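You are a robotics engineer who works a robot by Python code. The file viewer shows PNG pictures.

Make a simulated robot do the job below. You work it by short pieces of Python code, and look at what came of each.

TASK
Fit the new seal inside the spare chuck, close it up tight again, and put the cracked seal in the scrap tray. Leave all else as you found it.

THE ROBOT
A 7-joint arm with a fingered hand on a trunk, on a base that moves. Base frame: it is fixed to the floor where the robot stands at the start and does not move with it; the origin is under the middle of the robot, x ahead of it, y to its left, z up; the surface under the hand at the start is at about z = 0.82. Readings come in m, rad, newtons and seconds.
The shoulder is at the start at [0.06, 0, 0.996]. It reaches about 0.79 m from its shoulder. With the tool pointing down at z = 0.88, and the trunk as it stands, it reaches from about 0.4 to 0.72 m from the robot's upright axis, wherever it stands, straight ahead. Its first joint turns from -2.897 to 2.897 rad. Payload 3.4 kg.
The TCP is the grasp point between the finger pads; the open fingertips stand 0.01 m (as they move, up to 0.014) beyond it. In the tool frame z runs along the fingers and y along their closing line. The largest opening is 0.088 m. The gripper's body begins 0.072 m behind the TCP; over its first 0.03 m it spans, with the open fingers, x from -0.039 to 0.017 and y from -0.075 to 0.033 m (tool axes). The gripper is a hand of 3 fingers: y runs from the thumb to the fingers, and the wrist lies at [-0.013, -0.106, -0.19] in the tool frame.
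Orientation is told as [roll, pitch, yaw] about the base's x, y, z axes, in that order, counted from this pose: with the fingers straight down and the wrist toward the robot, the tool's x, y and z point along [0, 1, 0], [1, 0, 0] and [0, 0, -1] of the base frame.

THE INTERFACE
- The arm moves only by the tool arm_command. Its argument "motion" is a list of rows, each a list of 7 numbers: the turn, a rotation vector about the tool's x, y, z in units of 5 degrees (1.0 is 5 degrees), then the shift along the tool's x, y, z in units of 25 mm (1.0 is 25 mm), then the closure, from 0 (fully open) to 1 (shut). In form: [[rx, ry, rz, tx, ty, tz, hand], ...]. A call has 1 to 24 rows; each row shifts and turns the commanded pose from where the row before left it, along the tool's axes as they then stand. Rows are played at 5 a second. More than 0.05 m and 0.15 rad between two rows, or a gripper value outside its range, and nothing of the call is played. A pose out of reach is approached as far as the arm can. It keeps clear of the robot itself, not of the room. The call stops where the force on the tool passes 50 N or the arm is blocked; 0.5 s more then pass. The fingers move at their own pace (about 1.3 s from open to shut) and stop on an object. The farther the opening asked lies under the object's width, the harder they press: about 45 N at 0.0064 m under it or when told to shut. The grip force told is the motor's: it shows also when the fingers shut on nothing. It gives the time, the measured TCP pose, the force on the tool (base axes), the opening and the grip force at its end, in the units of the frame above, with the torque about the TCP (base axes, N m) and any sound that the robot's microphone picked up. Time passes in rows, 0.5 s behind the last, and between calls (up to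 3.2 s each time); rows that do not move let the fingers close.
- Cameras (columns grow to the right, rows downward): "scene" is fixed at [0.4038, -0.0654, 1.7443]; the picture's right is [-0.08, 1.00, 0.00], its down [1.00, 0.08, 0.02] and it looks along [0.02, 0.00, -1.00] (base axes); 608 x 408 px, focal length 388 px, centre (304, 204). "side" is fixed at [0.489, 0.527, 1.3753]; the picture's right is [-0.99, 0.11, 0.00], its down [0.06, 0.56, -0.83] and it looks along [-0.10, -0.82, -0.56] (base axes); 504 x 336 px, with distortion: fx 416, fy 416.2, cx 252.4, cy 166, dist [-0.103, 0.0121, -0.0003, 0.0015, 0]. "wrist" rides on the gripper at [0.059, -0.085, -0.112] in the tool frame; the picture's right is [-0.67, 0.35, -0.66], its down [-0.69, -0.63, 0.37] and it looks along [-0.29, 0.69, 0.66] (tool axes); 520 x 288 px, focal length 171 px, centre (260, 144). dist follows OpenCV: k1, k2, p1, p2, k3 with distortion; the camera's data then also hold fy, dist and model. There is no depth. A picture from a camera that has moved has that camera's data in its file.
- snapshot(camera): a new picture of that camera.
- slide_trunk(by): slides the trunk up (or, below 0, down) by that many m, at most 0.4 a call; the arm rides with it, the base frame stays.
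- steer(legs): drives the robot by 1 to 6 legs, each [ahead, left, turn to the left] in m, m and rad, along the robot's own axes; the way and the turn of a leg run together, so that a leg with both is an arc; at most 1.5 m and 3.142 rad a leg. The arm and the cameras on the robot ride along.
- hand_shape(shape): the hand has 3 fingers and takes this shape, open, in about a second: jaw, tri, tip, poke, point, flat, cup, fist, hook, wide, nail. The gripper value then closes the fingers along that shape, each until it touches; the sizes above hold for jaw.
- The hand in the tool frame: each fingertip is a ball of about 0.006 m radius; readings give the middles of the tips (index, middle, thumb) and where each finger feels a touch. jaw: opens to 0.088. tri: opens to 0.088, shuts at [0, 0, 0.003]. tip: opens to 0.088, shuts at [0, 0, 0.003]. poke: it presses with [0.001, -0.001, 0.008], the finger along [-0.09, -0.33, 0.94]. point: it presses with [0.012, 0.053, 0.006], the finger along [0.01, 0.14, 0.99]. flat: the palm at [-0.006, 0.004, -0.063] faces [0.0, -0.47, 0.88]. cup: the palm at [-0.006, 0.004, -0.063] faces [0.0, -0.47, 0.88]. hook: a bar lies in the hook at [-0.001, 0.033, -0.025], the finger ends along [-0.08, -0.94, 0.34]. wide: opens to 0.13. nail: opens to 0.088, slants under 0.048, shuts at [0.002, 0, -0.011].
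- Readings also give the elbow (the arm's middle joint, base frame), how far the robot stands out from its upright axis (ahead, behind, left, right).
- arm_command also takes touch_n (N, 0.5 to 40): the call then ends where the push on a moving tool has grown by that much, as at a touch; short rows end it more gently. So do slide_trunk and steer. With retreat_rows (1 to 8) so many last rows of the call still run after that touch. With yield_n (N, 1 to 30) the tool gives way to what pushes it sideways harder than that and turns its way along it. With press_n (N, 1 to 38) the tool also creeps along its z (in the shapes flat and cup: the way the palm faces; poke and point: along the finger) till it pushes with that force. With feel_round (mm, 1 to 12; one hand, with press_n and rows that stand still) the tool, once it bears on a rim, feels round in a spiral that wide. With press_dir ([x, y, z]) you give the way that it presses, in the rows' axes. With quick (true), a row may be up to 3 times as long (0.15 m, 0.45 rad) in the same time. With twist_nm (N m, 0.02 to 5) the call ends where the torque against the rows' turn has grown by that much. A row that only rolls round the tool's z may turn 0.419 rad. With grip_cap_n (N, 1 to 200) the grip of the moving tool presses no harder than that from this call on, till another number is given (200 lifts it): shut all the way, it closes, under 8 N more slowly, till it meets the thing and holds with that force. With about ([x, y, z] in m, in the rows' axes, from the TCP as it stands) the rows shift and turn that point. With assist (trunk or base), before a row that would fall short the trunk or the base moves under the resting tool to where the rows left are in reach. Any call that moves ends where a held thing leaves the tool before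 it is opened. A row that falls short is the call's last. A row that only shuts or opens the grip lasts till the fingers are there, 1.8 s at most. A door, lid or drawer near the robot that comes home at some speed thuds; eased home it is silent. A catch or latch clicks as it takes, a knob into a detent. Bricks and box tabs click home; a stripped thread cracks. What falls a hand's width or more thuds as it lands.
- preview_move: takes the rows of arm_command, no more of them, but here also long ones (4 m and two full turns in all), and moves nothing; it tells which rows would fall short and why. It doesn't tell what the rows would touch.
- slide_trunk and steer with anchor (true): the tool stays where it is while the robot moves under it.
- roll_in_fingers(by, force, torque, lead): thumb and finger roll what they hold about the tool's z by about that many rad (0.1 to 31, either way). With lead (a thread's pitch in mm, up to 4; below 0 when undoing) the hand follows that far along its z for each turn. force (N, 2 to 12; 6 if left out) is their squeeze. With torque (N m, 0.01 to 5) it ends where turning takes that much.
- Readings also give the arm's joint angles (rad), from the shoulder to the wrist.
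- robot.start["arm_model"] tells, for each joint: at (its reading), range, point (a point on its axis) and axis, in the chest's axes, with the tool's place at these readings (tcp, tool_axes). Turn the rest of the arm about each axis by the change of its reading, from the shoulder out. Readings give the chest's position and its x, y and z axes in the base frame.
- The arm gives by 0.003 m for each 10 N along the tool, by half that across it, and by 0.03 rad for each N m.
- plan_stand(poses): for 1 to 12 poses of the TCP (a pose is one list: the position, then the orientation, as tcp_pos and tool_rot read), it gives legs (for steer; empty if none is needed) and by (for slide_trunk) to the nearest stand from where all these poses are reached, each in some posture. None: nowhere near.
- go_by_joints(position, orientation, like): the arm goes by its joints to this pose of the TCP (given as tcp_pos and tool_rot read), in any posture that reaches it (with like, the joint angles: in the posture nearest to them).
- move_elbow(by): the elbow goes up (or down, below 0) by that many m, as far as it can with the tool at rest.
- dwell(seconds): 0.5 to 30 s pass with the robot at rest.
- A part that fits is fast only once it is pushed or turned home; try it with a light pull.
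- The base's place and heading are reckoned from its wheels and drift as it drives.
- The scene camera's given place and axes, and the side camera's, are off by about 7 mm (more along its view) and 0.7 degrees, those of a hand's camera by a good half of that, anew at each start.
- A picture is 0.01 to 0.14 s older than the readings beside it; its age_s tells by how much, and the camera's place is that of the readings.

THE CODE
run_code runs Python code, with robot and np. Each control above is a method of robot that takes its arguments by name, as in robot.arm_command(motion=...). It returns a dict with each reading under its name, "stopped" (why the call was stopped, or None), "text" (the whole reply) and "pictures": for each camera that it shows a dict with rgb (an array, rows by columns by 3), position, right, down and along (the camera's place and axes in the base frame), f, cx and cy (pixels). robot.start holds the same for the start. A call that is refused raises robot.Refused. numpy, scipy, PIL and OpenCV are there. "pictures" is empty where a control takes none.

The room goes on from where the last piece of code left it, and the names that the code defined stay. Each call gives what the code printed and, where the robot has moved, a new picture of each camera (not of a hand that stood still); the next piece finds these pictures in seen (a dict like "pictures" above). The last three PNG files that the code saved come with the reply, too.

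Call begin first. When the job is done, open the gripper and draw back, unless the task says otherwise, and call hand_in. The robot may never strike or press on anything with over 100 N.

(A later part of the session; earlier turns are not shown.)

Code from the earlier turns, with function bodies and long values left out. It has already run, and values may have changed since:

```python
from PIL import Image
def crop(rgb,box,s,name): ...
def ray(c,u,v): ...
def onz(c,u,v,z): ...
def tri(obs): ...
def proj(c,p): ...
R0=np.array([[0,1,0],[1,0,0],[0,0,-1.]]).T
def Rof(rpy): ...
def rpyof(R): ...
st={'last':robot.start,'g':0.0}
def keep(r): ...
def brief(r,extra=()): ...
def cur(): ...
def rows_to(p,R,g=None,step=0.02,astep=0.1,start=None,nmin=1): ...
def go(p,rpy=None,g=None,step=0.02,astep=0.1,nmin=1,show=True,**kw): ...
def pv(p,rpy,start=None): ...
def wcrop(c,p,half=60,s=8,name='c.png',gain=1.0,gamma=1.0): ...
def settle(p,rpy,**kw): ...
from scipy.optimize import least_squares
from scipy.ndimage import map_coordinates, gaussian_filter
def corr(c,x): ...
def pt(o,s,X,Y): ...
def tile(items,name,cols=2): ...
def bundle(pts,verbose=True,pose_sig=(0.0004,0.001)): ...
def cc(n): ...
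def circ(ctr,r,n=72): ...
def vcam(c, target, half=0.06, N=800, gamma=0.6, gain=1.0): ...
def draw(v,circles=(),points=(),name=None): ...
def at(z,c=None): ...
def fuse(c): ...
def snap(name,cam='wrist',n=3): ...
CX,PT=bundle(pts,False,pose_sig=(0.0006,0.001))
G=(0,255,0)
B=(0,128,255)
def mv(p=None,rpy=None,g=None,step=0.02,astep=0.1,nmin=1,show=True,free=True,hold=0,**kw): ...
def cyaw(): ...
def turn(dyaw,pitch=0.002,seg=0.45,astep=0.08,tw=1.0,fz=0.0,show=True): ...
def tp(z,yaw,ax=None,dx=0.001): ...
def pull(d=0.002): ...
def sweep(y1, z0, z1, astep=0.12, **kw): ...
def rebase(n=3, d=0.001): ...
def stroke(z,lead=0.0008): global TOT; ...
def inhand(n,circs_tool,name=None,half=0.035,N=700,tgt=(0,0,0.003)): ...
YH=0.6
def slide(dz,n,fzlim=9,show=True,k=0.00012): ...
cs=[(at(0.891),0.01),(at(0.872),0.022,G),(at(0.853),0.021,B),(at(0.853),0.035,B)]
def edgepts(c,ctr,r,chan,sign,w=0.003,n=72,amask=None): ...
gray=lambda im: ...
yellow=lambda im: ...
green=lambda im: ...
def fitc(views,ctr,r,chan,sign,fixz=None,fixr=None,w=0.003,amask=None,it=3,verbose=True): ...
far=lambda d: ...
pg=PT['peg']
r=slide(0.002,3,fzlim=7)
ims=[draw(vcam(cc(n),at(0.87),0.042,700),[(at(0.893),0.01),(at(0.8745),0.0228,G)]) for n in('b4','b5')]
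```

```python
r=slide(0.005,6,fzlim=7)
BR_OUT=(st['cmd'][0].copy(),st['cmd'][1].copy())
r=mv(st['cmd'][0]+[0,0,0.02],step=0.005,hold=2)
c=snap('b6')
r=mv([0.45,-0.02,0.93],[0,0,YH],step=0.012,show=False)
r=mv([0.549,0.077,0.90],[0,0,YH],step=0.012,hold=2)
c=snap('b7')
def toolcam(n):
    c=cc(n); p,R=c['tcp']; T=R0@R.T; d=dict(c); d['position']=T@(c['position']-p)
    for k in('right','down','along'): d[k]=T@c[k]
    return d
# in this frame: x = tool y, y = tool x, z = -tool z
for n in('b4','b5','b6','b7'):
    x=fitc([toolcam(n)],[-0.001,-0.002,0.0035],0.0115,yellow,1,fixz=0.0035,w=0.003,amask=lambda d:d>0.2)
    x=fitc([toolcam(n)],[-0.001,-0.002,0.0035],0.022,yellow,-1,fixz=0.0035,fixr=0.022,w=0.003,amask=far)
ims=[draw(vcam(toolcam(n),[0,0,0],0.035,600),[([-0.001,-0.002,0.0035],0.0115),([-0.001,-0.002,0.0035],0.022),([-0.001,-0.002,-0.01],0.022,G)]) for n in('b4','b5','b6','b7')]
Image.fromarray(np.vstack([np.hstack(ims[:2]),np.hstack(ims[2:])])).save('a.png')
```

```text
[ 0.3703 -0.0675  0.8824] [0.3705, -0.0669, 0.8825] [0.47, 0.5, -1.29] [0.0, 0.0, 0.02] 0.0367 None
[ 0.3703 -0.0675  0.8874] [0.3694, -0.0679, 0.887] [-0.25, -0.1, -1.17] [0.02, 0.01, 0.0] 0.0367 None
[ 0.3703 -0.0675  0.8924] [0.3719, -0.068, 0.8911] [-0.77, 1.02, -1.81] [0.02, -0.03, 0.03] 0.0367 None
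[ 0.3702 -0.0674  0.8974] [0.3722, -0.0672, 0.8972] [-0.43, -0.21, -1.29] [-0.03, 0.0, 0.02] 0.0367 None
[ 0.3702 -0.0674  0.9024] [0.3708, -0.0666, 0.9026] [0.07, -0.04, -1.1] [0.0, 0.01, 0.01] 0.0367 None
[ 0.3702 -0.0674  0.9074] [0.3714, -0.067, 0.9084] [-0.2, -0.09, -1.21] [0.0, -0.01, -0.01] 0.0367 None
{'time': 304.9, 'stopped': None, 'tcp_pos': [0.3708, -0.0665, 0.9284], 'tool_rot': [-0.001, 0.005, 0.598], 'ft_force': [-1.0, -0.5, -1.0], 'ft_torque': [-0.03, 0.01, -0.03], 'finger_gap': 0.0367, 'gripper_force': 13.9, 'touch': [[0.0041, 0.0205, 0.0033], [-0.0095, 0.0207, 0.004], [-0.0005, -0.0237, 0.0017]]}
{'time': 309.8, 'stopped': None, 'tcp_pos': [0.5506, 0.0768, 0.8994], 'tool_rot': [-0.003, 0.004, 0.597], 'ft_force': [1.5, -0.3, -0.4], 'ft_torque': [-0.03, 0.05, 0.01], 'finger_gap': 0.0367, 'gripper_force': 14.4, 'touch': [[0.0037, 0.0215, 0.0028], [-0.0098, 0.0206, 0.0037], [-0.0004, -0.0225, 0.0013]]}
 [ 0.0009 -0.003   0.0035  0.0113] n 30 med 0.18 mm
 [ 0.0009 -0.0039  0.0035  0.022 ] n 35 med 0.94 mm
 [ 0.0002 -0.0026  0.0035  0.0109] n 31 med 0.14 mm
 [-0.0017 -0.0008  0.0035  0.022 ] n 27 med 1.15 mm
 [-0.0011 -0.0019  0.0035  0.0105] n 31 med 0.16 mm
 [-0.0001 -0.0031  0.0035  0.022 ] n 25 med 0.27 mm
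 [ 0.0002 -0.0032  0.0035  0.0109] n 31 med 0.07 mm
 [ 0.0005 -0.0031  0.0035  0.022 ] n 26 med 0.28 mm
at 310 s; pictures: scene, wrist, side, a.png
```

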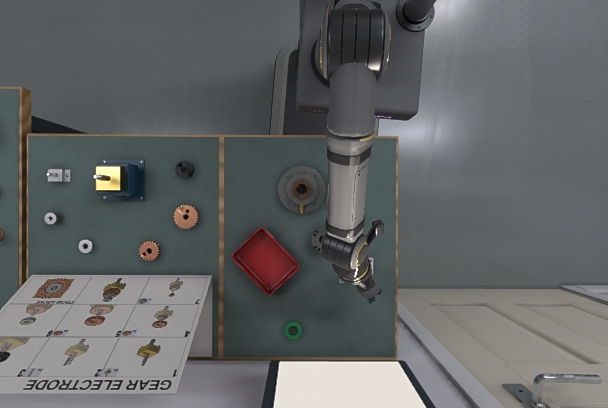

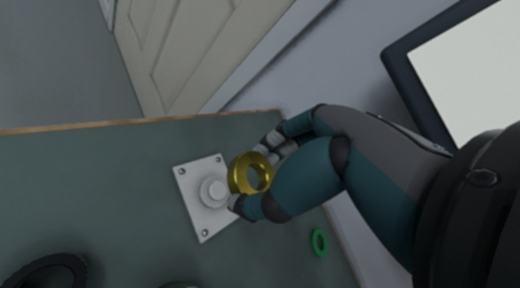

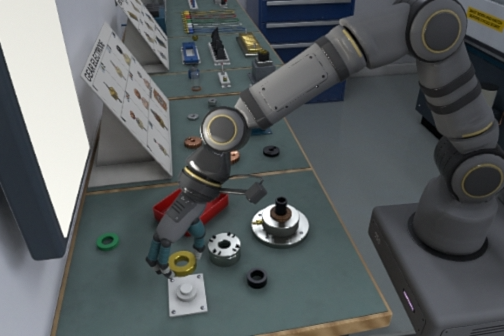

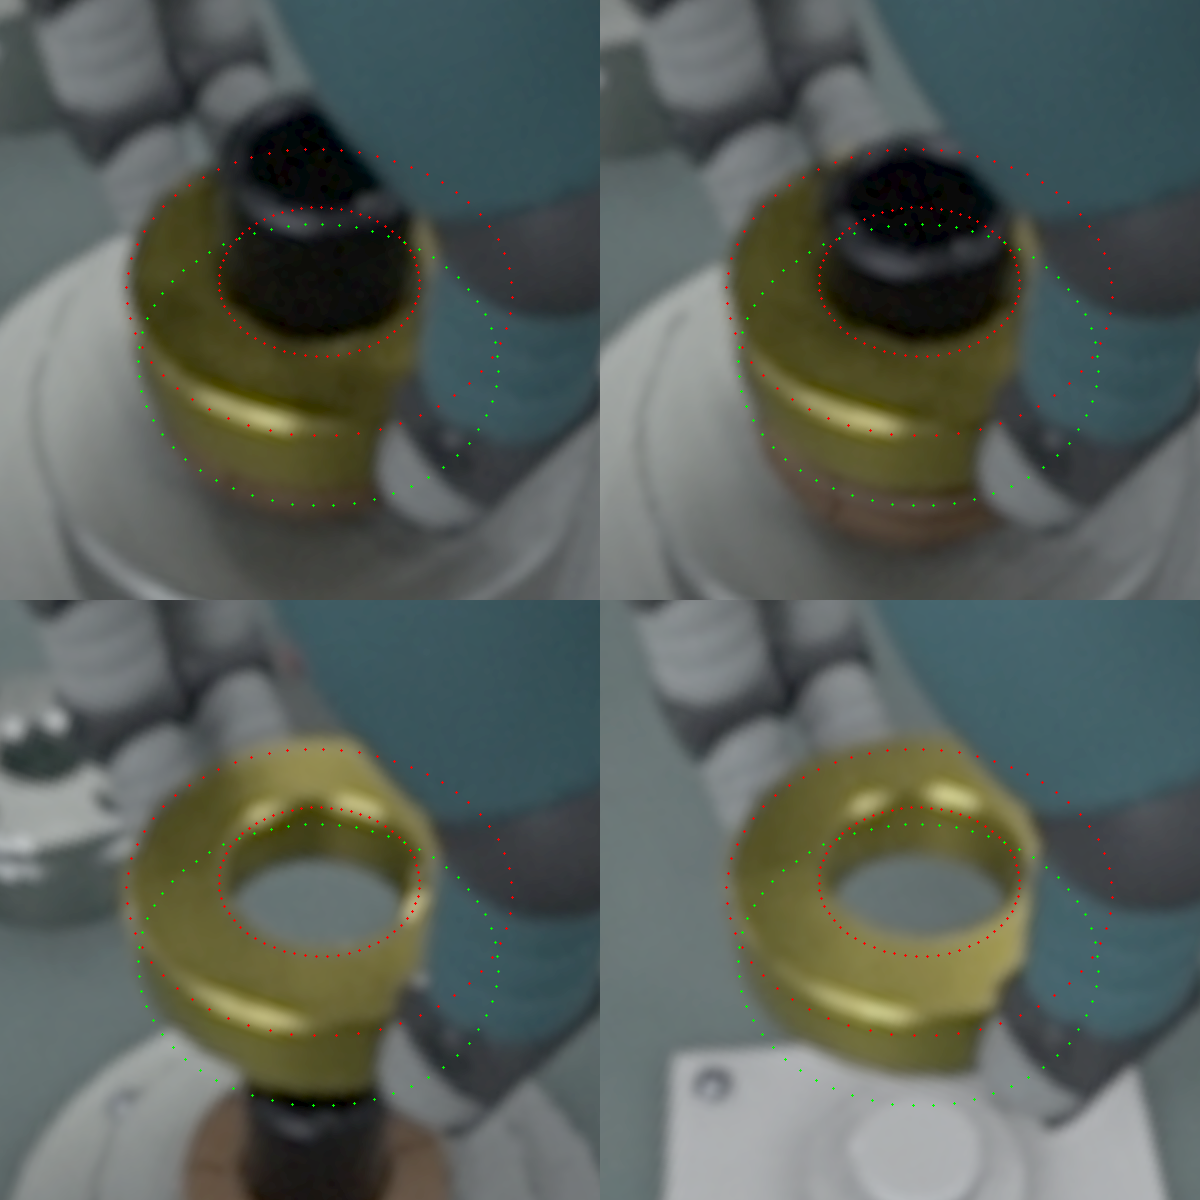

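```python
PEGXY=np.array([0.5505,0.0751])
r=mv(tp(0.858,YH,PEGXY,0.0025),[0,0,YH],step=0.008,show=False)
rebase(4)
r=mv(tp(0.853,YH,PEGXY,0.0025),[0,0,YH],step=0.003,hold=2)
c=snap('b8')
r=mv(tp(0.838,YH,PEGXY,0.0025),[0,0,YH],step=0.001,touch_n=2.5)
c=snap('b9')
ims=[draw(vcam(cc(n),at(0.84,PEGXY),0.04,700),[(at(0.839,PEGXY),0.01),(at(0.8325,PEGXY),0.0168,G)]) for n in('b8','b9')]
Image.fromarray(np.hstack(ims)).save('a.png')
```

```text
rebase [-0.0002  0.0005 -0.0001] [-0.0031 -0.0002 -0.0022]
{'time': 315.0, 'stopped': None, 'tcp_pos': [0.5498, 0.0771, 0.8521], 'tool_rot': [0.001, -0.002, 0.607], 'ft_force': [0.3, 0.1, -0.9], 'ft_torque': [-0.01, -0.01, 0.01], 'finger_gap': 0.0367, 'gripper_force': 13.7, 'touch': [[0.0039, 0.0213, 0.0033], [-0.0094, 0.0217, 0.004], [0.0005, -0.0224, 0.0019]]}
{'time': 318.7, 'stopped': "stopped in row 15: the force on the tool changed by as much as was asked; the commanded pose now lies on the row's line, as far along as the tool got", 'tcp_pos': [0.55, 0.0771, 0.8413], 'tool_rot': [0.001, -0.002, 0.608], 'ft_force': [-0.4, -0.1, -1.3], 'ft_torque': [0.0, 0.01, 0.0], 'finger_gap': 0.0367, 'gripper_force': 13.7, 'touch': [[0.0034, 0.0212, 0.0032], [-0.0092, 0.0211, 0.004], [0.0002, -0.0225, 0.0014]]}
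at 319 s; pictures: scene, wrist, side, a.png
```

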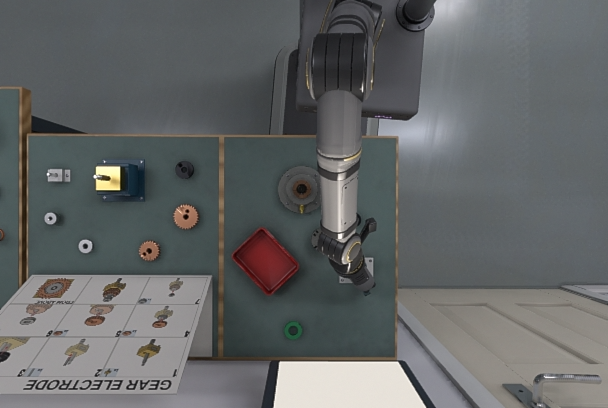

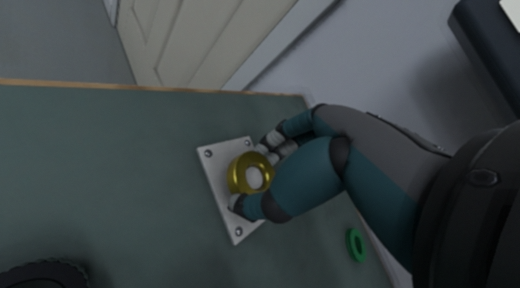

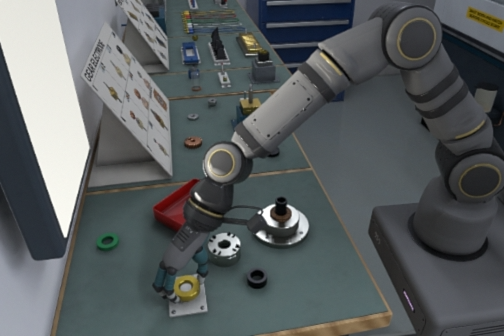

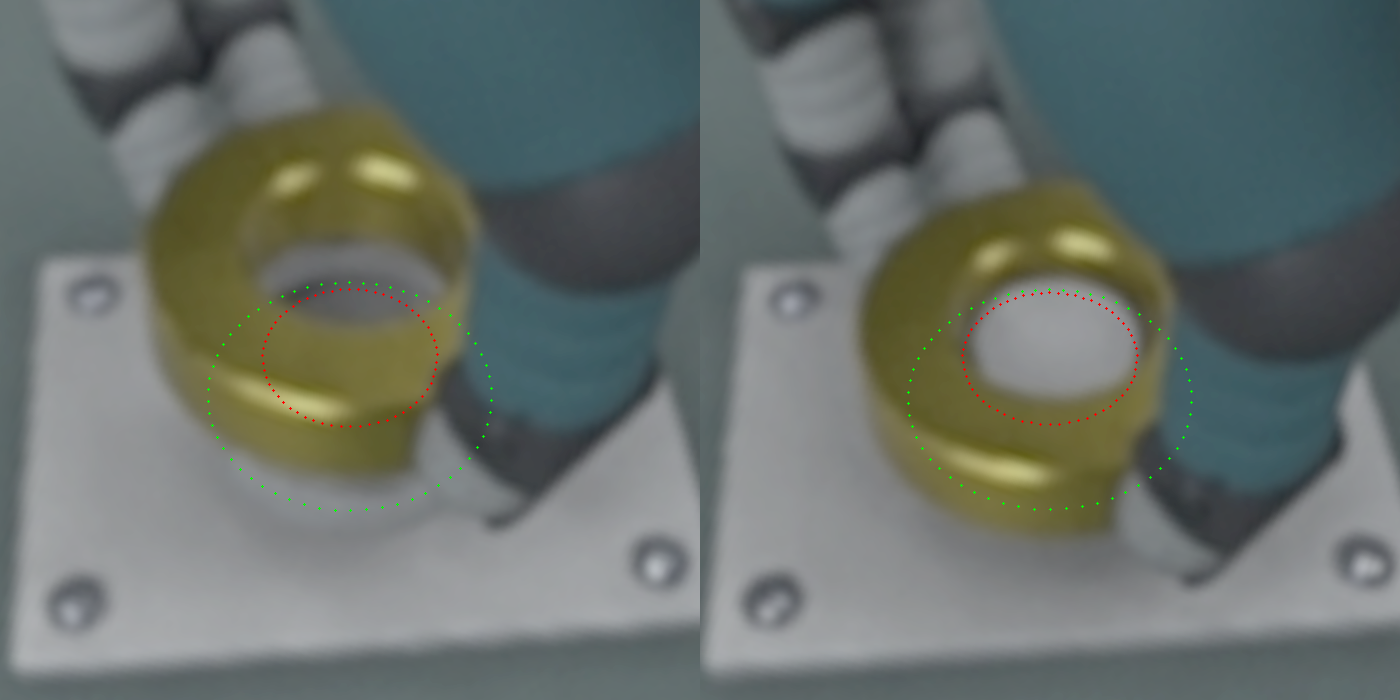

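```python
r=mv(st['cmd'][0]+[0,0,-0.0006],hold=3,free=False); print(r.get('mean force'))
r=mv(g=0.25,hold=2,free=False)
r=mv(st['cmd'][0]+[0,0,0.035],step=0.01,hold=1)
c=snap('b10')
r=mv([0.52,0.05,0.93],[0,0,0.4],show=False)
r=mv([0.43,-0.11,0.925],[0,0,0.0],hold=2)
c=snap('o1')
r=mv([0.372,-0.069,0.912],[0,0,0.6],hold=2)
c=snap('o2')
cs=[(at(0.893),0.01),(at(0.861),0.021,G),(at(0.853),0.021,B),(at(0.853),0.035,B)]
ims=[draw(vcam(cc(n),at(0.865),0.042,600),cs) for n in('o1','o2')]+[vcam(cc('b10'),at(0.84,PEGXY),0.045,600)['rgb'],vcam(snap('d7','side',n=6),at(0.87)+np.array([0.005,0,0]),0.045,600,gamma=0.7)['rgb']]
Image.fromarray(np.vstack([np.hstack(ims[:2]),np.hstack(ims[2:])])).save('a.png')
```

```text
{'time': 319.5, 'stopped': None, 'tcp_pos': [0.5499, 0.0774, 0.841], 'tool_rot': [0.002, -0.001, 0.599], 'ft_force': [0.6, 0.7, -0.1], 'ft_torque': [-0.01, -0.02, 0.03], 'finger_gap': 0.0367, 'gripper_force': 14.0, 'touch': [[0.0043, 0.0204, 0.0029], [-0.0094, 0.0216, 0.0042], [-0.0002, -0.024, 0.0018]]}
[0.51, -0.2, -0.03]
{'time': 321.3, 'stopped': None, 'tcp_pos': [0.549, 0.0782, 0.8403], 'tool_rot': [0.002, -0.001, 0.599], 'ft_force': [-1.2, -0.4, -0.5], 'ft_torque': [-0.03, 0.04, -0.03], 'finger_gap': 0.0651, 'gripper_force': 0.0}
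{'time': 322.7, 'stopped': None, 'tcp_pos': [0.5491, 0.0765, 0.8756], 'tool_rot': [0.002, -0.001, 0.599], 'ft_force': [0.3, -0.6, 0.7], 'ft_torque': [0.04, 0.01, 0.0], 'finger_gap': 0.0651, 'gripper_force': 0.1}
{'time': 327.2, 'stopped': None, 'tcp_pos': [0.4295, -0.109, 0.9238], 'tool_rot': [-0.001, 0.002, -0.006], 'ft_force': [1.2, 0.2, -0.2], 'ft_torque': [-0.03, 0.0, 0.02], 'finger_gap': 0.0651, 'gripper_force': 0.1}
{'time': 329.3, 'stopped': None, 'tcp_pos': [0.3716, -0.067, 0.912], 'tool_rot': [-0.001, 0.0, 0.603], 'ft_force': [-0.1, -0.3, -0.3], 'ft_torque': [0.01, 0.02, -0.03], 'finger_gap': 0.0651, 'gripper_force': 0.0}
at 329 s; pictures: scene, wrist, side, a.png
```

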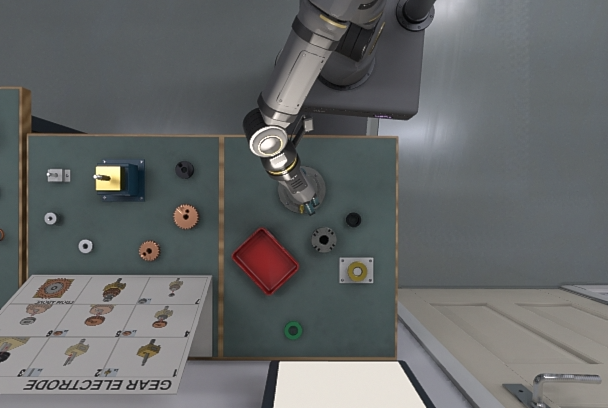

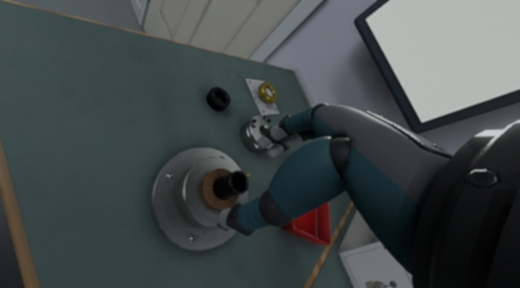

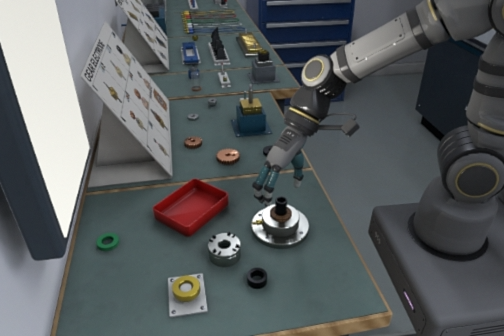

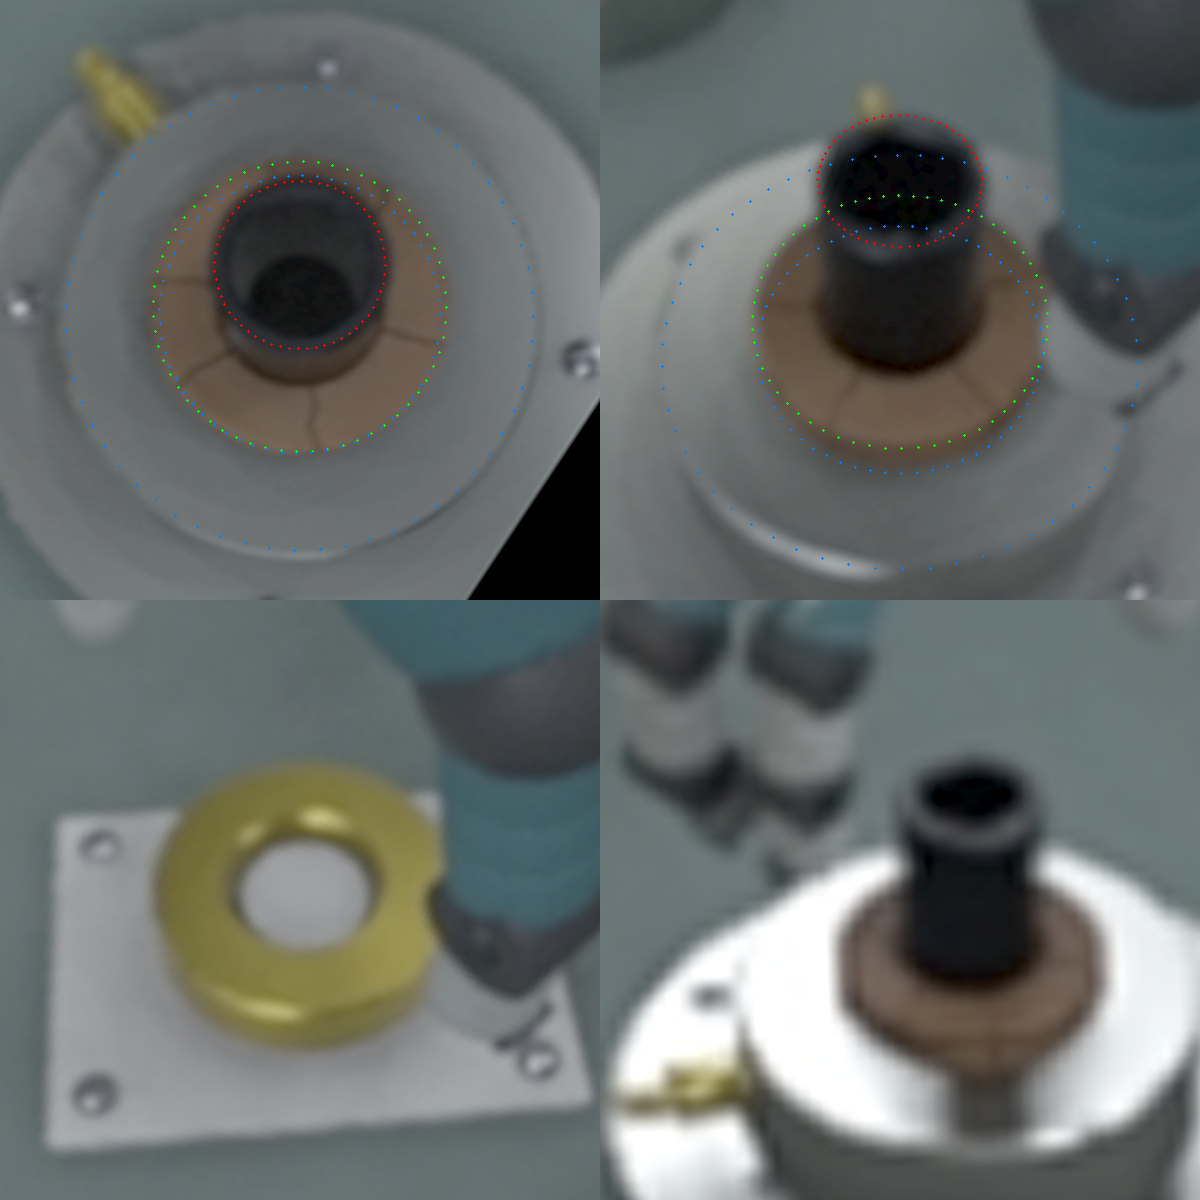

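```python
r=mv([0.372,-0.069,0.925],[0,0,0.6],show=False)
r=keep(robot.hand_shape(shape='nail')); st['g']=0.0; print(r['fingertips'],r['finger_gap'])
ims=[]
for g in (0.38,0.46,0.55):
    r=mv(g=g,hold=2,show=False); print(g,r['finger_gap'],r['fingertips'])
    snap('k'); ims.append(vcam(toolcam('k'),[0,0,0],0.045,500)['rgb'])
    ims.append(vcam(snap('kd','side',n=3),np.array([0.385,-0.069,0.935]),0.06,500,gamma=0.7)['rgb'])
Image.fromarray(np.hstack([np.vstack(ims[i:i+2]) for i in (0,2,4)])).save('a.png')
```

```text
[[0.001, 0.0489, 0.0023], [-0.0068, -0.0025, -0.0371], [-0.0005, -0.0501, 0.0006]] 0.0884
0.38 0.0551 [[-0.0001, 0.033, -0.0076], [-0.0087, -0.0036, -0.0399], [0.0, -0.0343, -0.0071]]
0.46 0.0466 [[0.0, 0.0286, -0.0107], [-0.0073, -0.0027, -0.0403], [0.0001, -0.03, -0.0115]]
0.55 0.0408 [[0.0017, 0.0256, -0.0109], [-0.0076, -0.0034, -0.0401], [0.0017, -0.0274, -0.0122]]
at 335 s; pictures: scene, wrist, side, a.png
```

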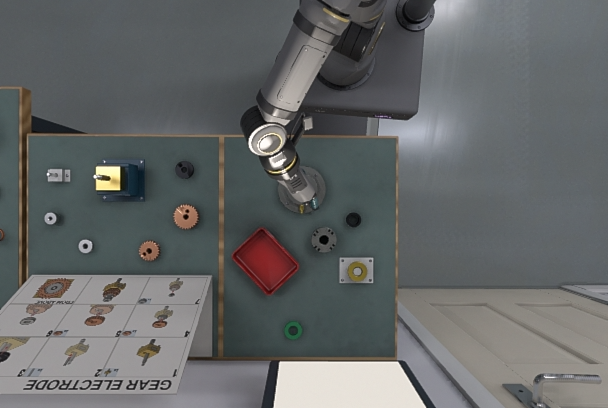

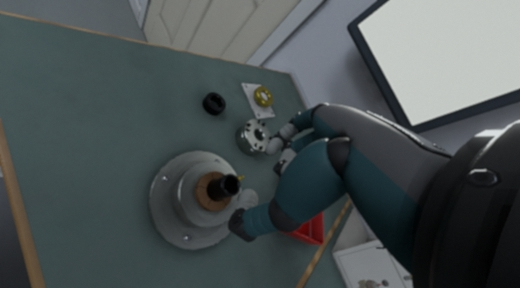

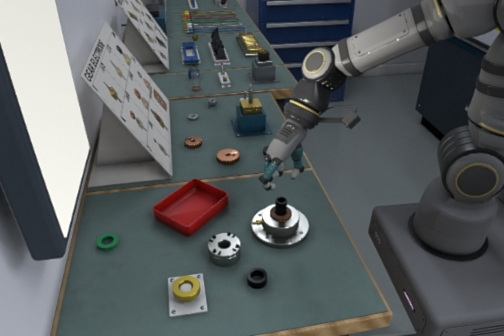

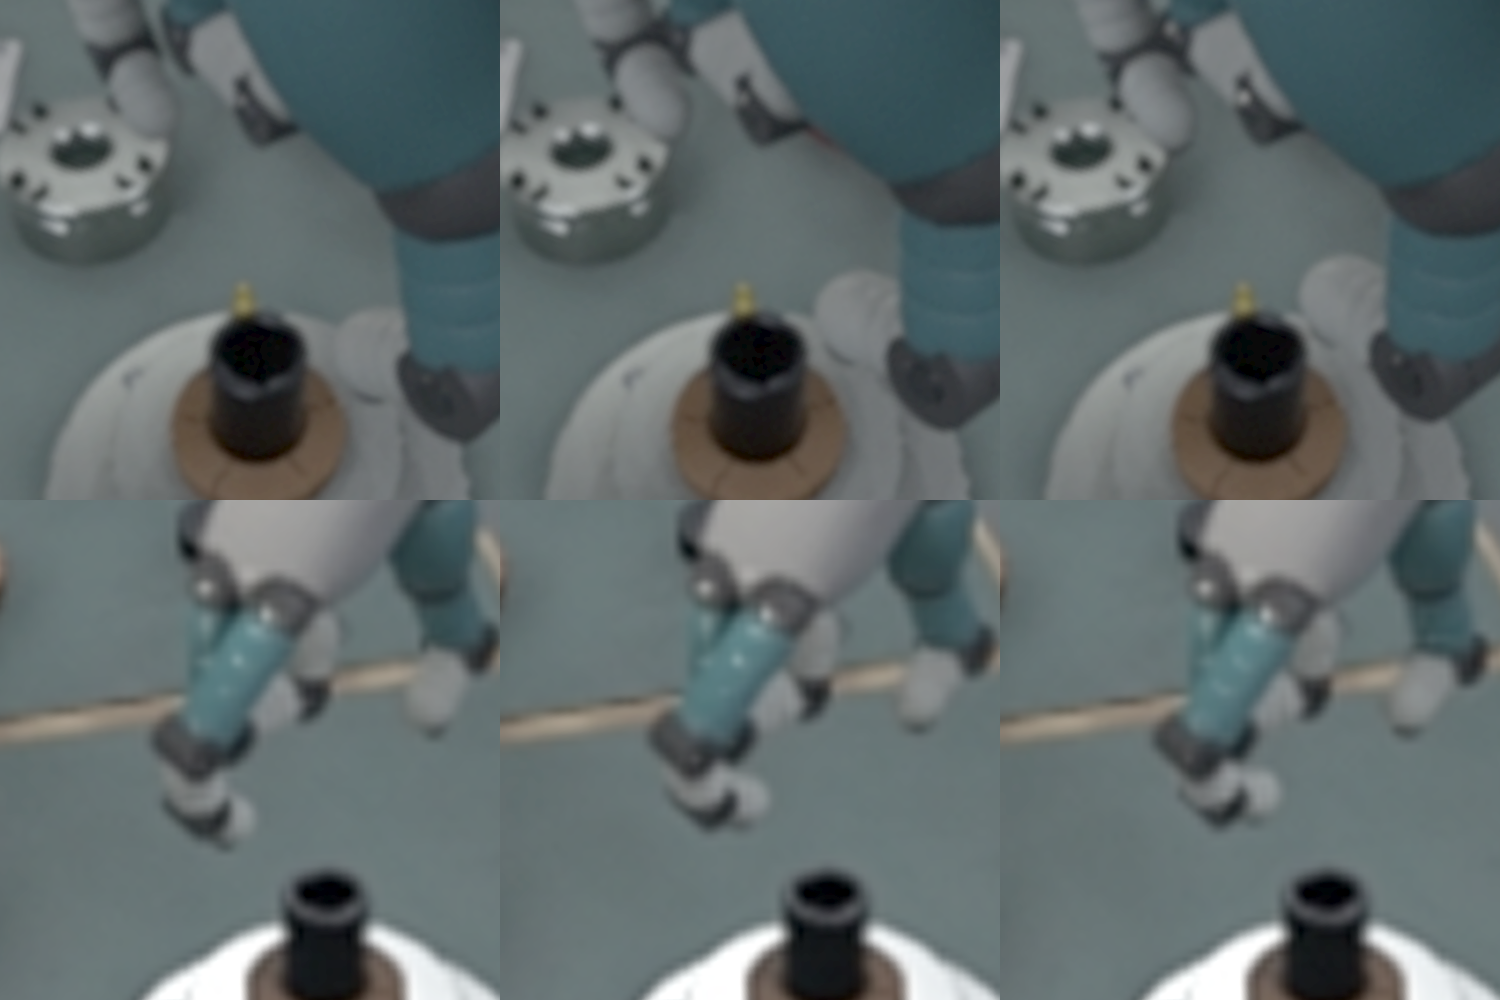

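```python
r=keep(robot.hand_shape(shape='jaw')); st['g']=0.0
r=mv(tp(0.905,YH,dx=0.002),[0,0,YH],g=0.42,hold=2)
rebase(4)
r=mv(tp(0.872,YH,dx=0.002),[0,0,YH],step=0.004,touch_n=3,hold=1)
r=mv(tp(0.858,YH,dx=0.002),[0,0,YH],step=0.001,touch_n=2.5); print(r['fingertips'])
c=snap('o3')
draw(vcam(cc('o3'),at(0.865),0.042,800),cs,name='a.png');
```

```text
{'time': 337.8, 'stopped': None, 'tcp_pos': [0.3701, -0.0686, 0.9056], 'tool_rot': [-0.006, 0.004, 0.6], 'ft_force': [0.0, -0.1, 0.7], 'ft_torque': [0.02, 0.01, 0.0], 'finger_gap': 0.0504, 'gripper_force': 0.1}
rebase [0.0003 0.0003 0.0004] [-0.0052 -0.0009  0.    ]
{'time': 342.2, 'stopped': None, 'tcp_pos': [0.3703, -0.0687, 0.8713], 'tool_rot': [0.003, -0.003, 0.601], 'ft_force': [-0.4, 0.2, 0.2], 'ft_torque': [0.02, -0.02, 0.01], 'finger_gap': 0.0508, 'gripper_force': 0.1}
{'time': 345.0, 'stopped': "stopped in row 12: the force on the tool changed by as much as was asked; the commanded pose now lies on the row's line, as far along as the tool got", 'tcp_pos': [0.3705, -0.0686, 0.8642], 'tool_rot': [0.003, -0.005, 0.601], 'ft_force': [0.0, -0.1, -0.5], 'ft_torque': [0.03, -0.01, -0.01], 'finger_gap': 0.0513, 'gripper_force': 0.0, 'touch': [None, [-0.007, 0.0318, 0.0096], None]}
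[[0.0047, 0.0304, 0.0034], [-0.0087, 0.0325, 0.0029], [0.0, -0.0324, 0.0024]]
at 345 s; pictures: scene, wrist, side, a.png
```

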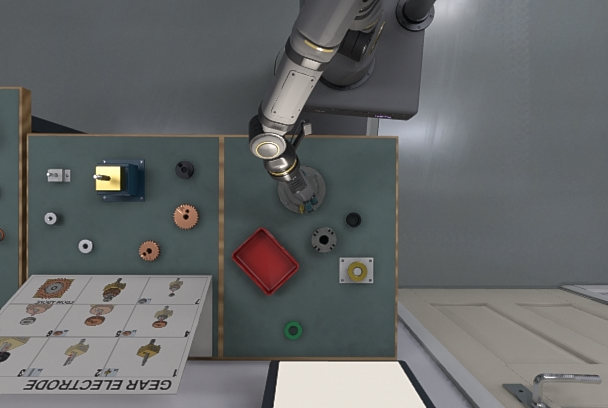

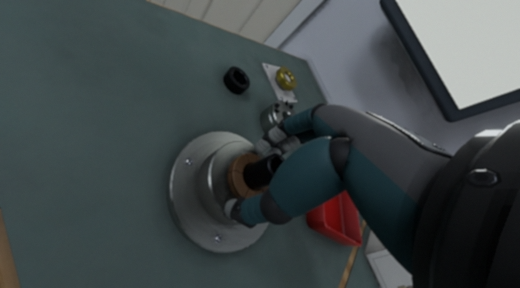

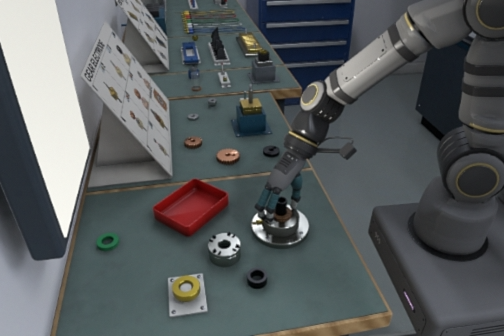

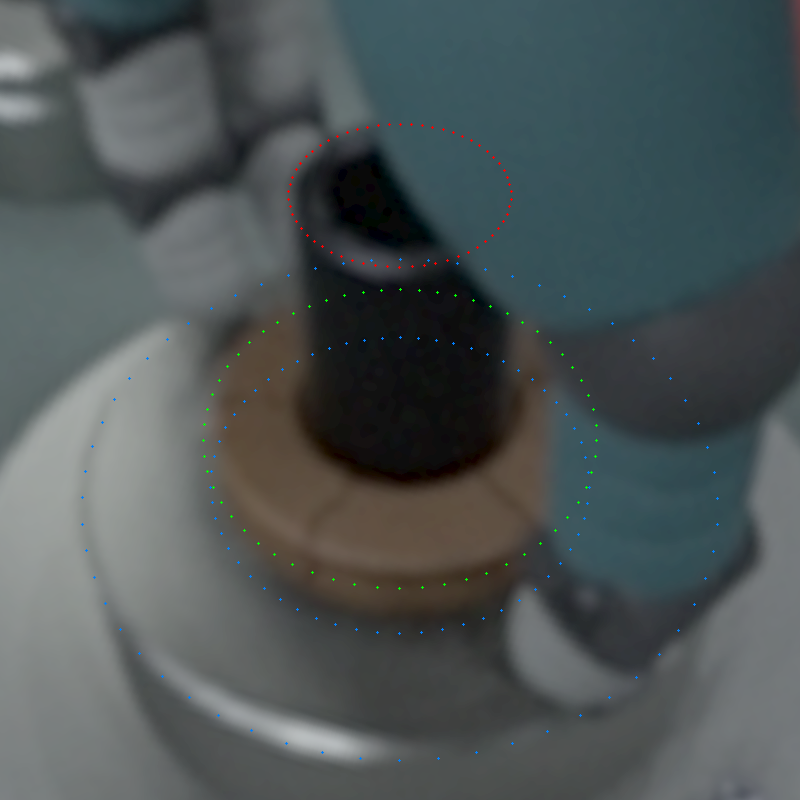

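```python
r=mv(st['cmd'][0]+[0,0,-0.0005],hold=1,free=False)
r=mv(g=1.0,grip_cap_n=7,hold=6,free=False); print(r['fingertips'],r.get('mean force'))
c=snap('o4')
r=slide(0.002,3,fzlim=6); print(r.get('touch'))
c=snap('o5')
ims=[draw(vcam(cc(n),at(0.865),0.042,700),[]) for n in('o4','o5')]
Image.fromarray(np.hstack(ims)).save('a.png')
Image.fromarray(vcam(snap('d8','side',n=6),at(0.87)+np.array([0.016,0,0]),0.05,700,gamma=0.7)['rgb']).save('b.png')
```

```text
{'time': 345.6, 'stopped': None, 'tcp_pos': [0.3709, -0.0689, 0.8642], 'tool_rot': [0.003, -0.003, 0.601], 'ft_force': [1.0, -0.6, 0.4], 'ft_torque': [0.01, 0.0, -0.03], 'finger_gap': 0.0517, 'gripper_force': 0.0, 'touch': [None, [-0.0053, 0.0322, 0.0101], None]}
{'time': 347.4, 'stopped': None, 'tcp_pos': [0.3709, -0.0689, 0.8641], 'tool_rot': [0.003, -0.003, 0.601], 'ft_force': [-0.4, -0.1, 0.1], 'ft_torque': [-0.01, -0.01, 0.01], 'finger_gap': 0.0358, 'gripper_force': 7.4, 'touch': [[0.0046, 0.0194, 0.004], [-0.0084, 0.0195, 0.0029], [-0.0004, -0.0204, 0.0018]]}
[[0.006, 0.0225, 0.0024], [-0.0101, 0.0226, 0.0033], [-0.0001, -0.0246, 0.0018]] [0.05, -0.17, 0.33]
[ 0.3705 -0.0686  0.8657] [0.3703, -0.0675, 0.8669] [0.22, 0.36, -0.18] [-0.03, 0.03, 0.0] 0.0358 None
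[ 0.3705 -0.0686  0.8677] [0.3704, -0.0683, 0.8672] [-0.44, 0.13, 0.28] [0.0, -0.02, 0.0] 0.0358 None
[ 0.3705 -0.0686  0.8697] [0.3712, -0.0695, 0.8694] [-0.36, -0.52, -0.31] [-0.03, -0.02, 0.01] 0.0358 None
[[0.0038, 0.0197, 0.0027], [-0.0081, 0.019, 0.0026], [-0.0003, -0.0204, 0.0017]]
at 351 s; pictures: scene, wrist, side, a.png, b.png
```

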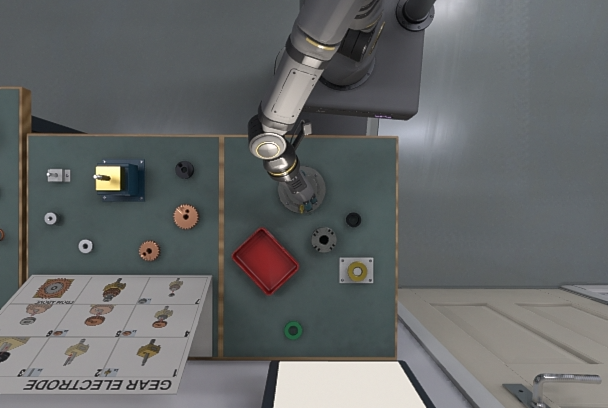

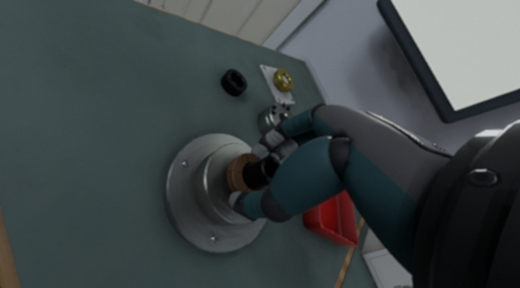

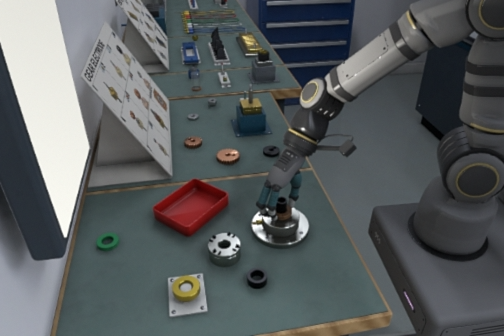

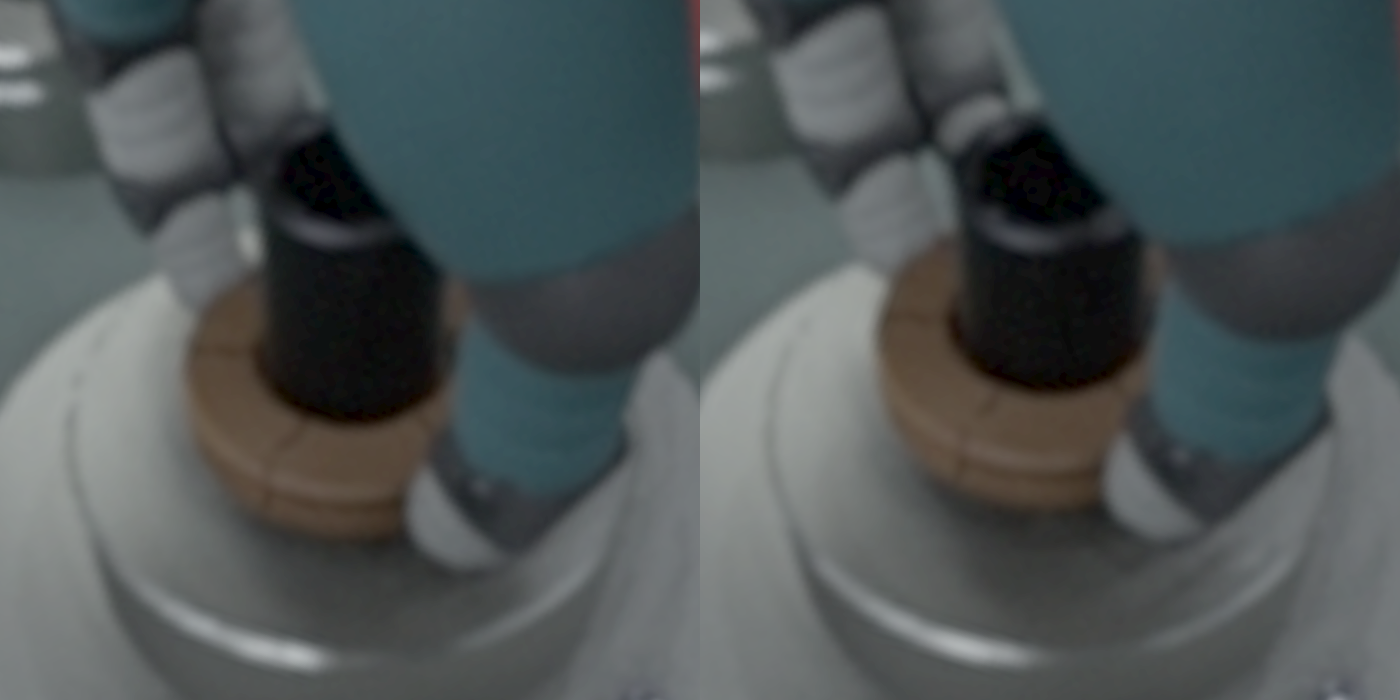

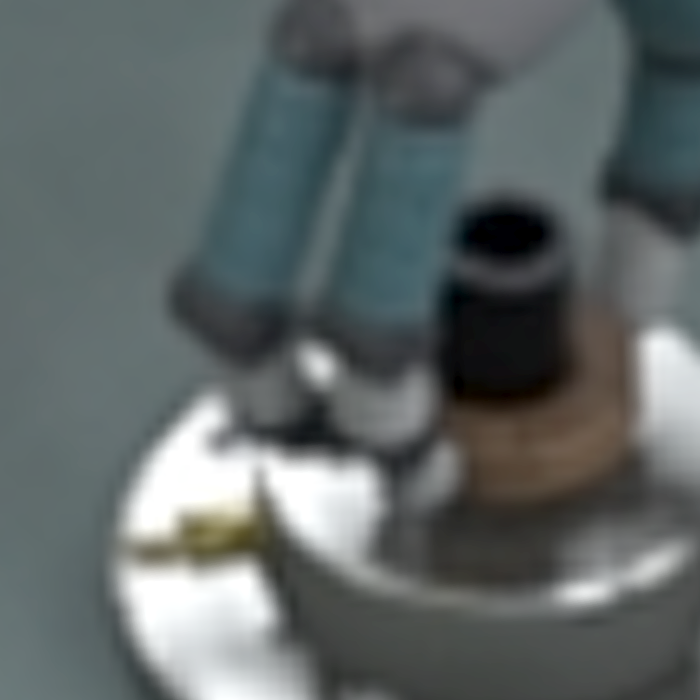

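```python
r=slide(0.006,7,fzlim=5)
OS_OUT=st['cmd'][0].copy()
r=mv(st['cmd'][0]+[0,0,0.012],step=0.005,hold=1)
c=snap('o6')
TR=np.array([0.543,-0.141])
r=mv([TR[0],TR[1],0.92],[0,0,0.8],step=0.012,show=False)
r=mv([TR[0],TR[1],0.875],[0,0,0.8],step=0.01,hold=2)
c=snap('o7')
draw(vcam(cc('o7'),at(0.835,TR),0.1,900),[(at(0.823,TR),0.02),(at(0.85,TR),0.04,G)],name='a.png');
```

```text
[ 0.3704 -0.0686  0.8757] [0.3711, -0.0674, 0.8745] [-0.33, -0.2, -0.08] [-0.04, 0.02, 0.01] 0.0358 None
[ 0.3704 -0.0686  0.8817] [0.3695, -0.0665, 0.8807] [-0.23, -0.16, -0.13] [0.0, -0.01, 0.0] 0.0358 None
[ 0.3704 -0.0687  0.8877] [0.371, -0.0671, 0.886] [-0.45, -0.37, -0.16] [-0.02, 0.03, 0.01] 0.0358 None
[ 0.3703 -0.0687  0.8937] [0.371, -0.0681, 0.8928] [0.14, 0.09, -0.25] [-0.02, 0.04, -0.03] 0.0358 None
[ 0.3703 -0.0687  0.8997] [0.3716, -0.0693, 0.8991] [0.09, -0.07, -0.23] [-0.01, 0.01, 0.01] 0.0357 None
[ 0.3703 -0.0687  0.9057] [0.37, -0.0668, 0.9064] [0.09, -0.17, -0.35] [0.02, -0.01, 0.01] 0.0354 None
[ 0.3704 -0.0687  0.9117] [0.3701, -0.0687, 0.91] [-0.09, -0.45, -0.11] [-0.01, -0.02, 0.01] 0.0354 None
{'time': 362.4, 'stopped': None, 'tcp_pos': [0.3714, -0.068, 0.9227], 'tool_rot': [0.003, -0.003, 0.601], 'ft_force': [-0.3, -0.1, 0.0], 'ft_torque': [0.02, 0.0, -0.01], 'finger_gap': 0.0354, 'gripper_force': 6.9, 'touch': [[0.003, 0.0184, 0.0027], [-0.0067, 0.0198, 0.0028], [-0.0003, -0.0224, 0.0027]]}
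{'time': 367.4, 'stopped': None, 'tcp_pos': [0.5426, -0.1418, 0.8742], 'tool_rot': [0.001, 0.006, 0.793], 'ft_force': [-0.1, -0.1, -0.1], 'ft_torque': [0.01, -0.02, -0.01], 'finger_gap': 0.0344, 'gripper_force': 7.2, 'touch': [[0.0055, 0.0198, 0.0031], [-0.0086, 0.0195, 0.004], [0.0, -0.0213, 0.0026]]}
at 367 s; pictures: scene, wrist, side, a.png
```

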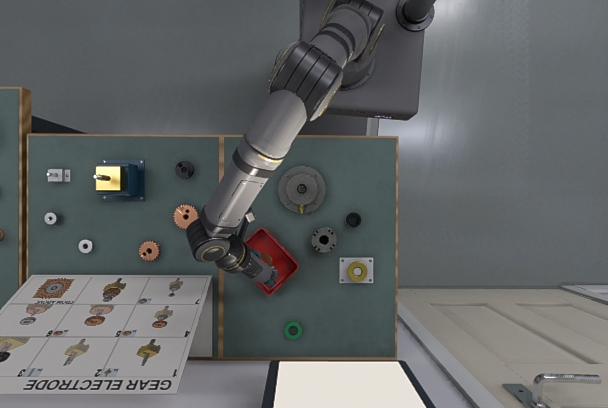

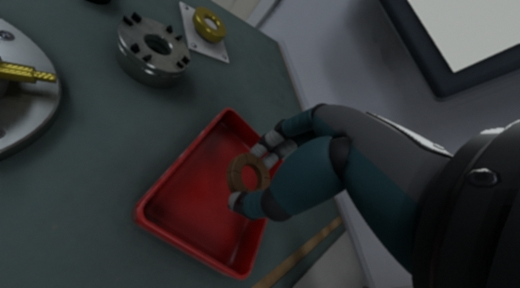

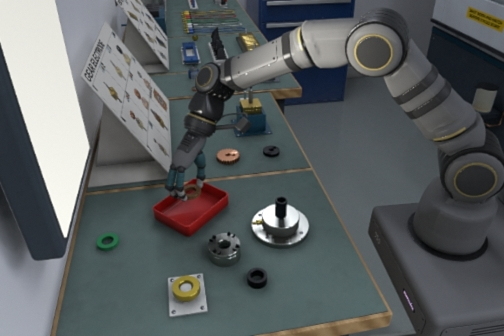

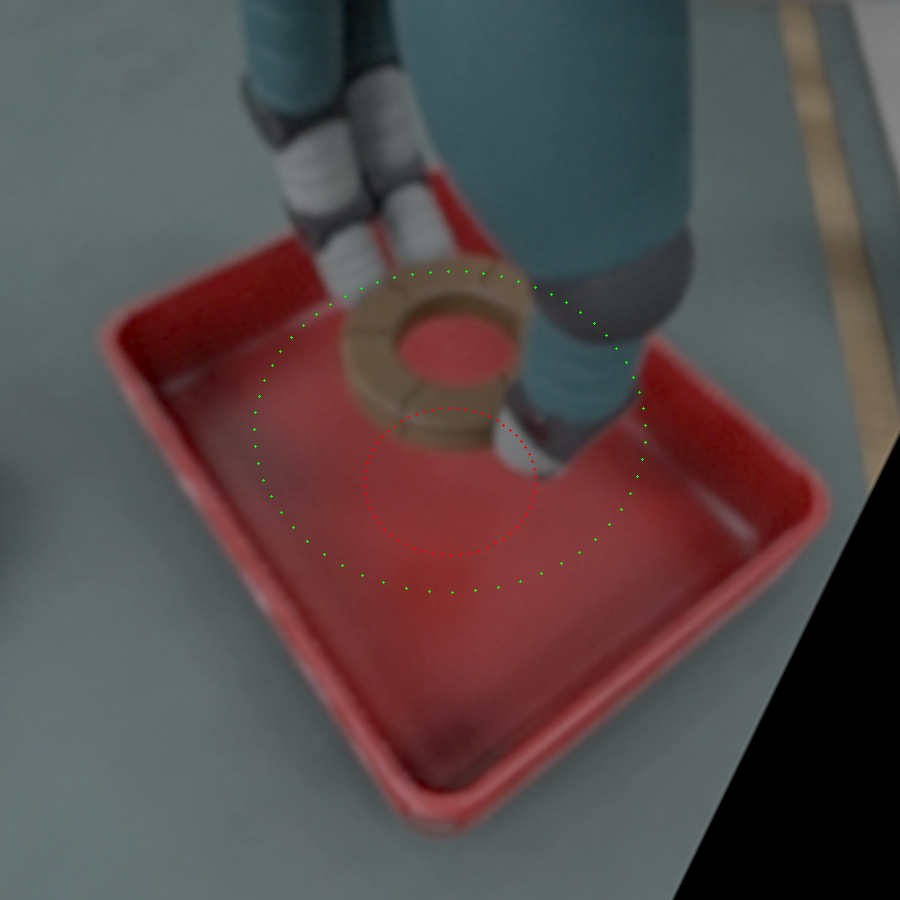

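```python
r=mv([TR[0],TR[1],0.845],[0,0,0.8],step=0.005,touch_n=2.5)
if not r['stopped']: r=mv([TR[0],TR[1],0.828],[0,0,0.8],step=0.0015,touch_n=2.5)
r=mv(st['cmd'][0]+[0,0,0.0005],g=0.42,hold=3,free=False)
r=mv(st['cmd'][0]+[0,0,0.06],step=0.01,hold=1)
c=snap('o8')
draw(vcam(cc('o8'),at(0.835,TR),0.1,700),[],name='a.png');
r=mv([0.62,-0.08,0.90],[0,0,0.0],show=False)
r=mv([0.69,-0.062,0.865],[0,0,0.0],g=0.3,hold=2)
c=snap('s3')
r=mv([0.70,-0.062,0.85],[0,0,0.0],hold=2); print(r['joint angles'])
c=snap('s4')
x=fitc(['s1','s2','s3','s4'],PT['seal'],0.011,green,1,amask=lambda d:d>-0.1,fixz=0.8275)
for n in('s3','s4'):
    fitc([n],PT['seal'],0.011,green,1,amask=lambda d:d>-0.3,fixz=0.8275)
    fitc([n],PT['seal'],0.02,green,-1,amask=lambda d:d<0.2,fixz=0.8275)
ims=[draw(vcam(cc(n),x[:3],0.035,600),[(x[:3],0.011),(x[:3],0.02),(at(0.8195,x),0.02,B)]) for n in('s3','s4')]
Image.fromarray(np.hstack(ims)).save('b.png')
```

```text
{'time': 369.1, 'stopped': None, 'tcp_pos': [0.5438, -0.1417, 0.8446], 'tool_rot': [0.008, 0.001, 0.801], 'ft_force': [0.0, -0.9, 0.1], 'ft_torque': [0.01, 0.01, -0.01], 'finger_gap': 0.0347, 'gripper_force': 7.1, 'touch': [[0.0045, 0.0196, 0.0032], [-0.0064, 0.0197, 0.0037], [0.0009, -0.022, 0.0029]]}
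{'time': 371.6, 'stopped': "stopped in row 10: the force on the tool changed by as much as was asked; the commanded pose now lies on the row's line, as far along as the tool got", 'tcp_pos': [0.5433, -0.1417, 0.8343], 'tool_rot': [0.008, -0.001, 0.801], 'ft_force': [0.2, 0.6, 0.2], 'ft_torque': [0.01, -0.01, -0.01], 'finger_gap': 0.035, 'gripper_force': 7.0, 'touch': [[0.0051, 0.0193, 0.0044], [-0.0079, 0.0195, 0.0042], [0.0003, -0.0224, 0.0031]]}
{'time': 373.4, 'stopped': None, 'tcp_pos': [0.5435, -0.142, 0.8348], 'tool_rot': [0.008, 0.001, 0.801], 'ft_force': [-0.7, 0.6, 0.4], 'ft_torque': [0.02, -0.03, -0.01], 'finger_gap': 0.052, 'gripper_force': 0.1}
{'time': 375.2, 'stopped': None, 'tcp_pos': [0.5421, -0.1408, 0.8954], 'tool_rot': [0.008, 0.001, 0.801], 'ft_force': [-0.3, -0.4, -0.6], 'ft_torque': [0.0, -0.02, 0.01], 'finger_gap': 0.052, 'gripper_force': 0.0}
{'time': 380.1, 'stopped': None, 'tcp_pos': [0.6901, -0.0631, 0.8648], 'tool_rot': [-0.003, 0.001, 0.001], 'ft_force': [0.5, 0.3, 0.1], 'ft_torque': [-0.01, -0.01, 0.01], 'finger_gap': 0.0634, 'gripper_force': 0.1}
{'time': 380.7, 'stopped': None, 'tcp_pos': [0.7003, -0.0634, 0.8497], 'tool_rot': [-0.003, 0.001, 0.001], 'ft_force': [1.1, 0.2, 0.1], 'ft_torque': [0.01, 0.01, -0.02], 'finger_gap': 0.0634, 'gripper_force': 0.1}
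[-0.045, 1.009, -0.386, 0.941, 0.625, 0.637, -0.456]
['s1', 's2', 's3', 's4'] [ 0.7049 -0.0641  0.8275  0.0111] n 134 med 0.57 mm
['s3'] [ 0.7054 -0.0637  0.8275  0.0112] n 43 med 0.14 mm
['s3'] [ 0.7055 -0.0638  0.8275  0.0212] n 41 med 0.22 mm
['s4'] [ 0.7051 -0.065   0.8275  0.0112] n 43 med 0.16 mm
['s4'] [ 0.7051 -0.0651  0.8275  0.0214] n 40 med 0.18 mm
at 381 s; pictures: scene, wrist, side, a.png, b.png
```

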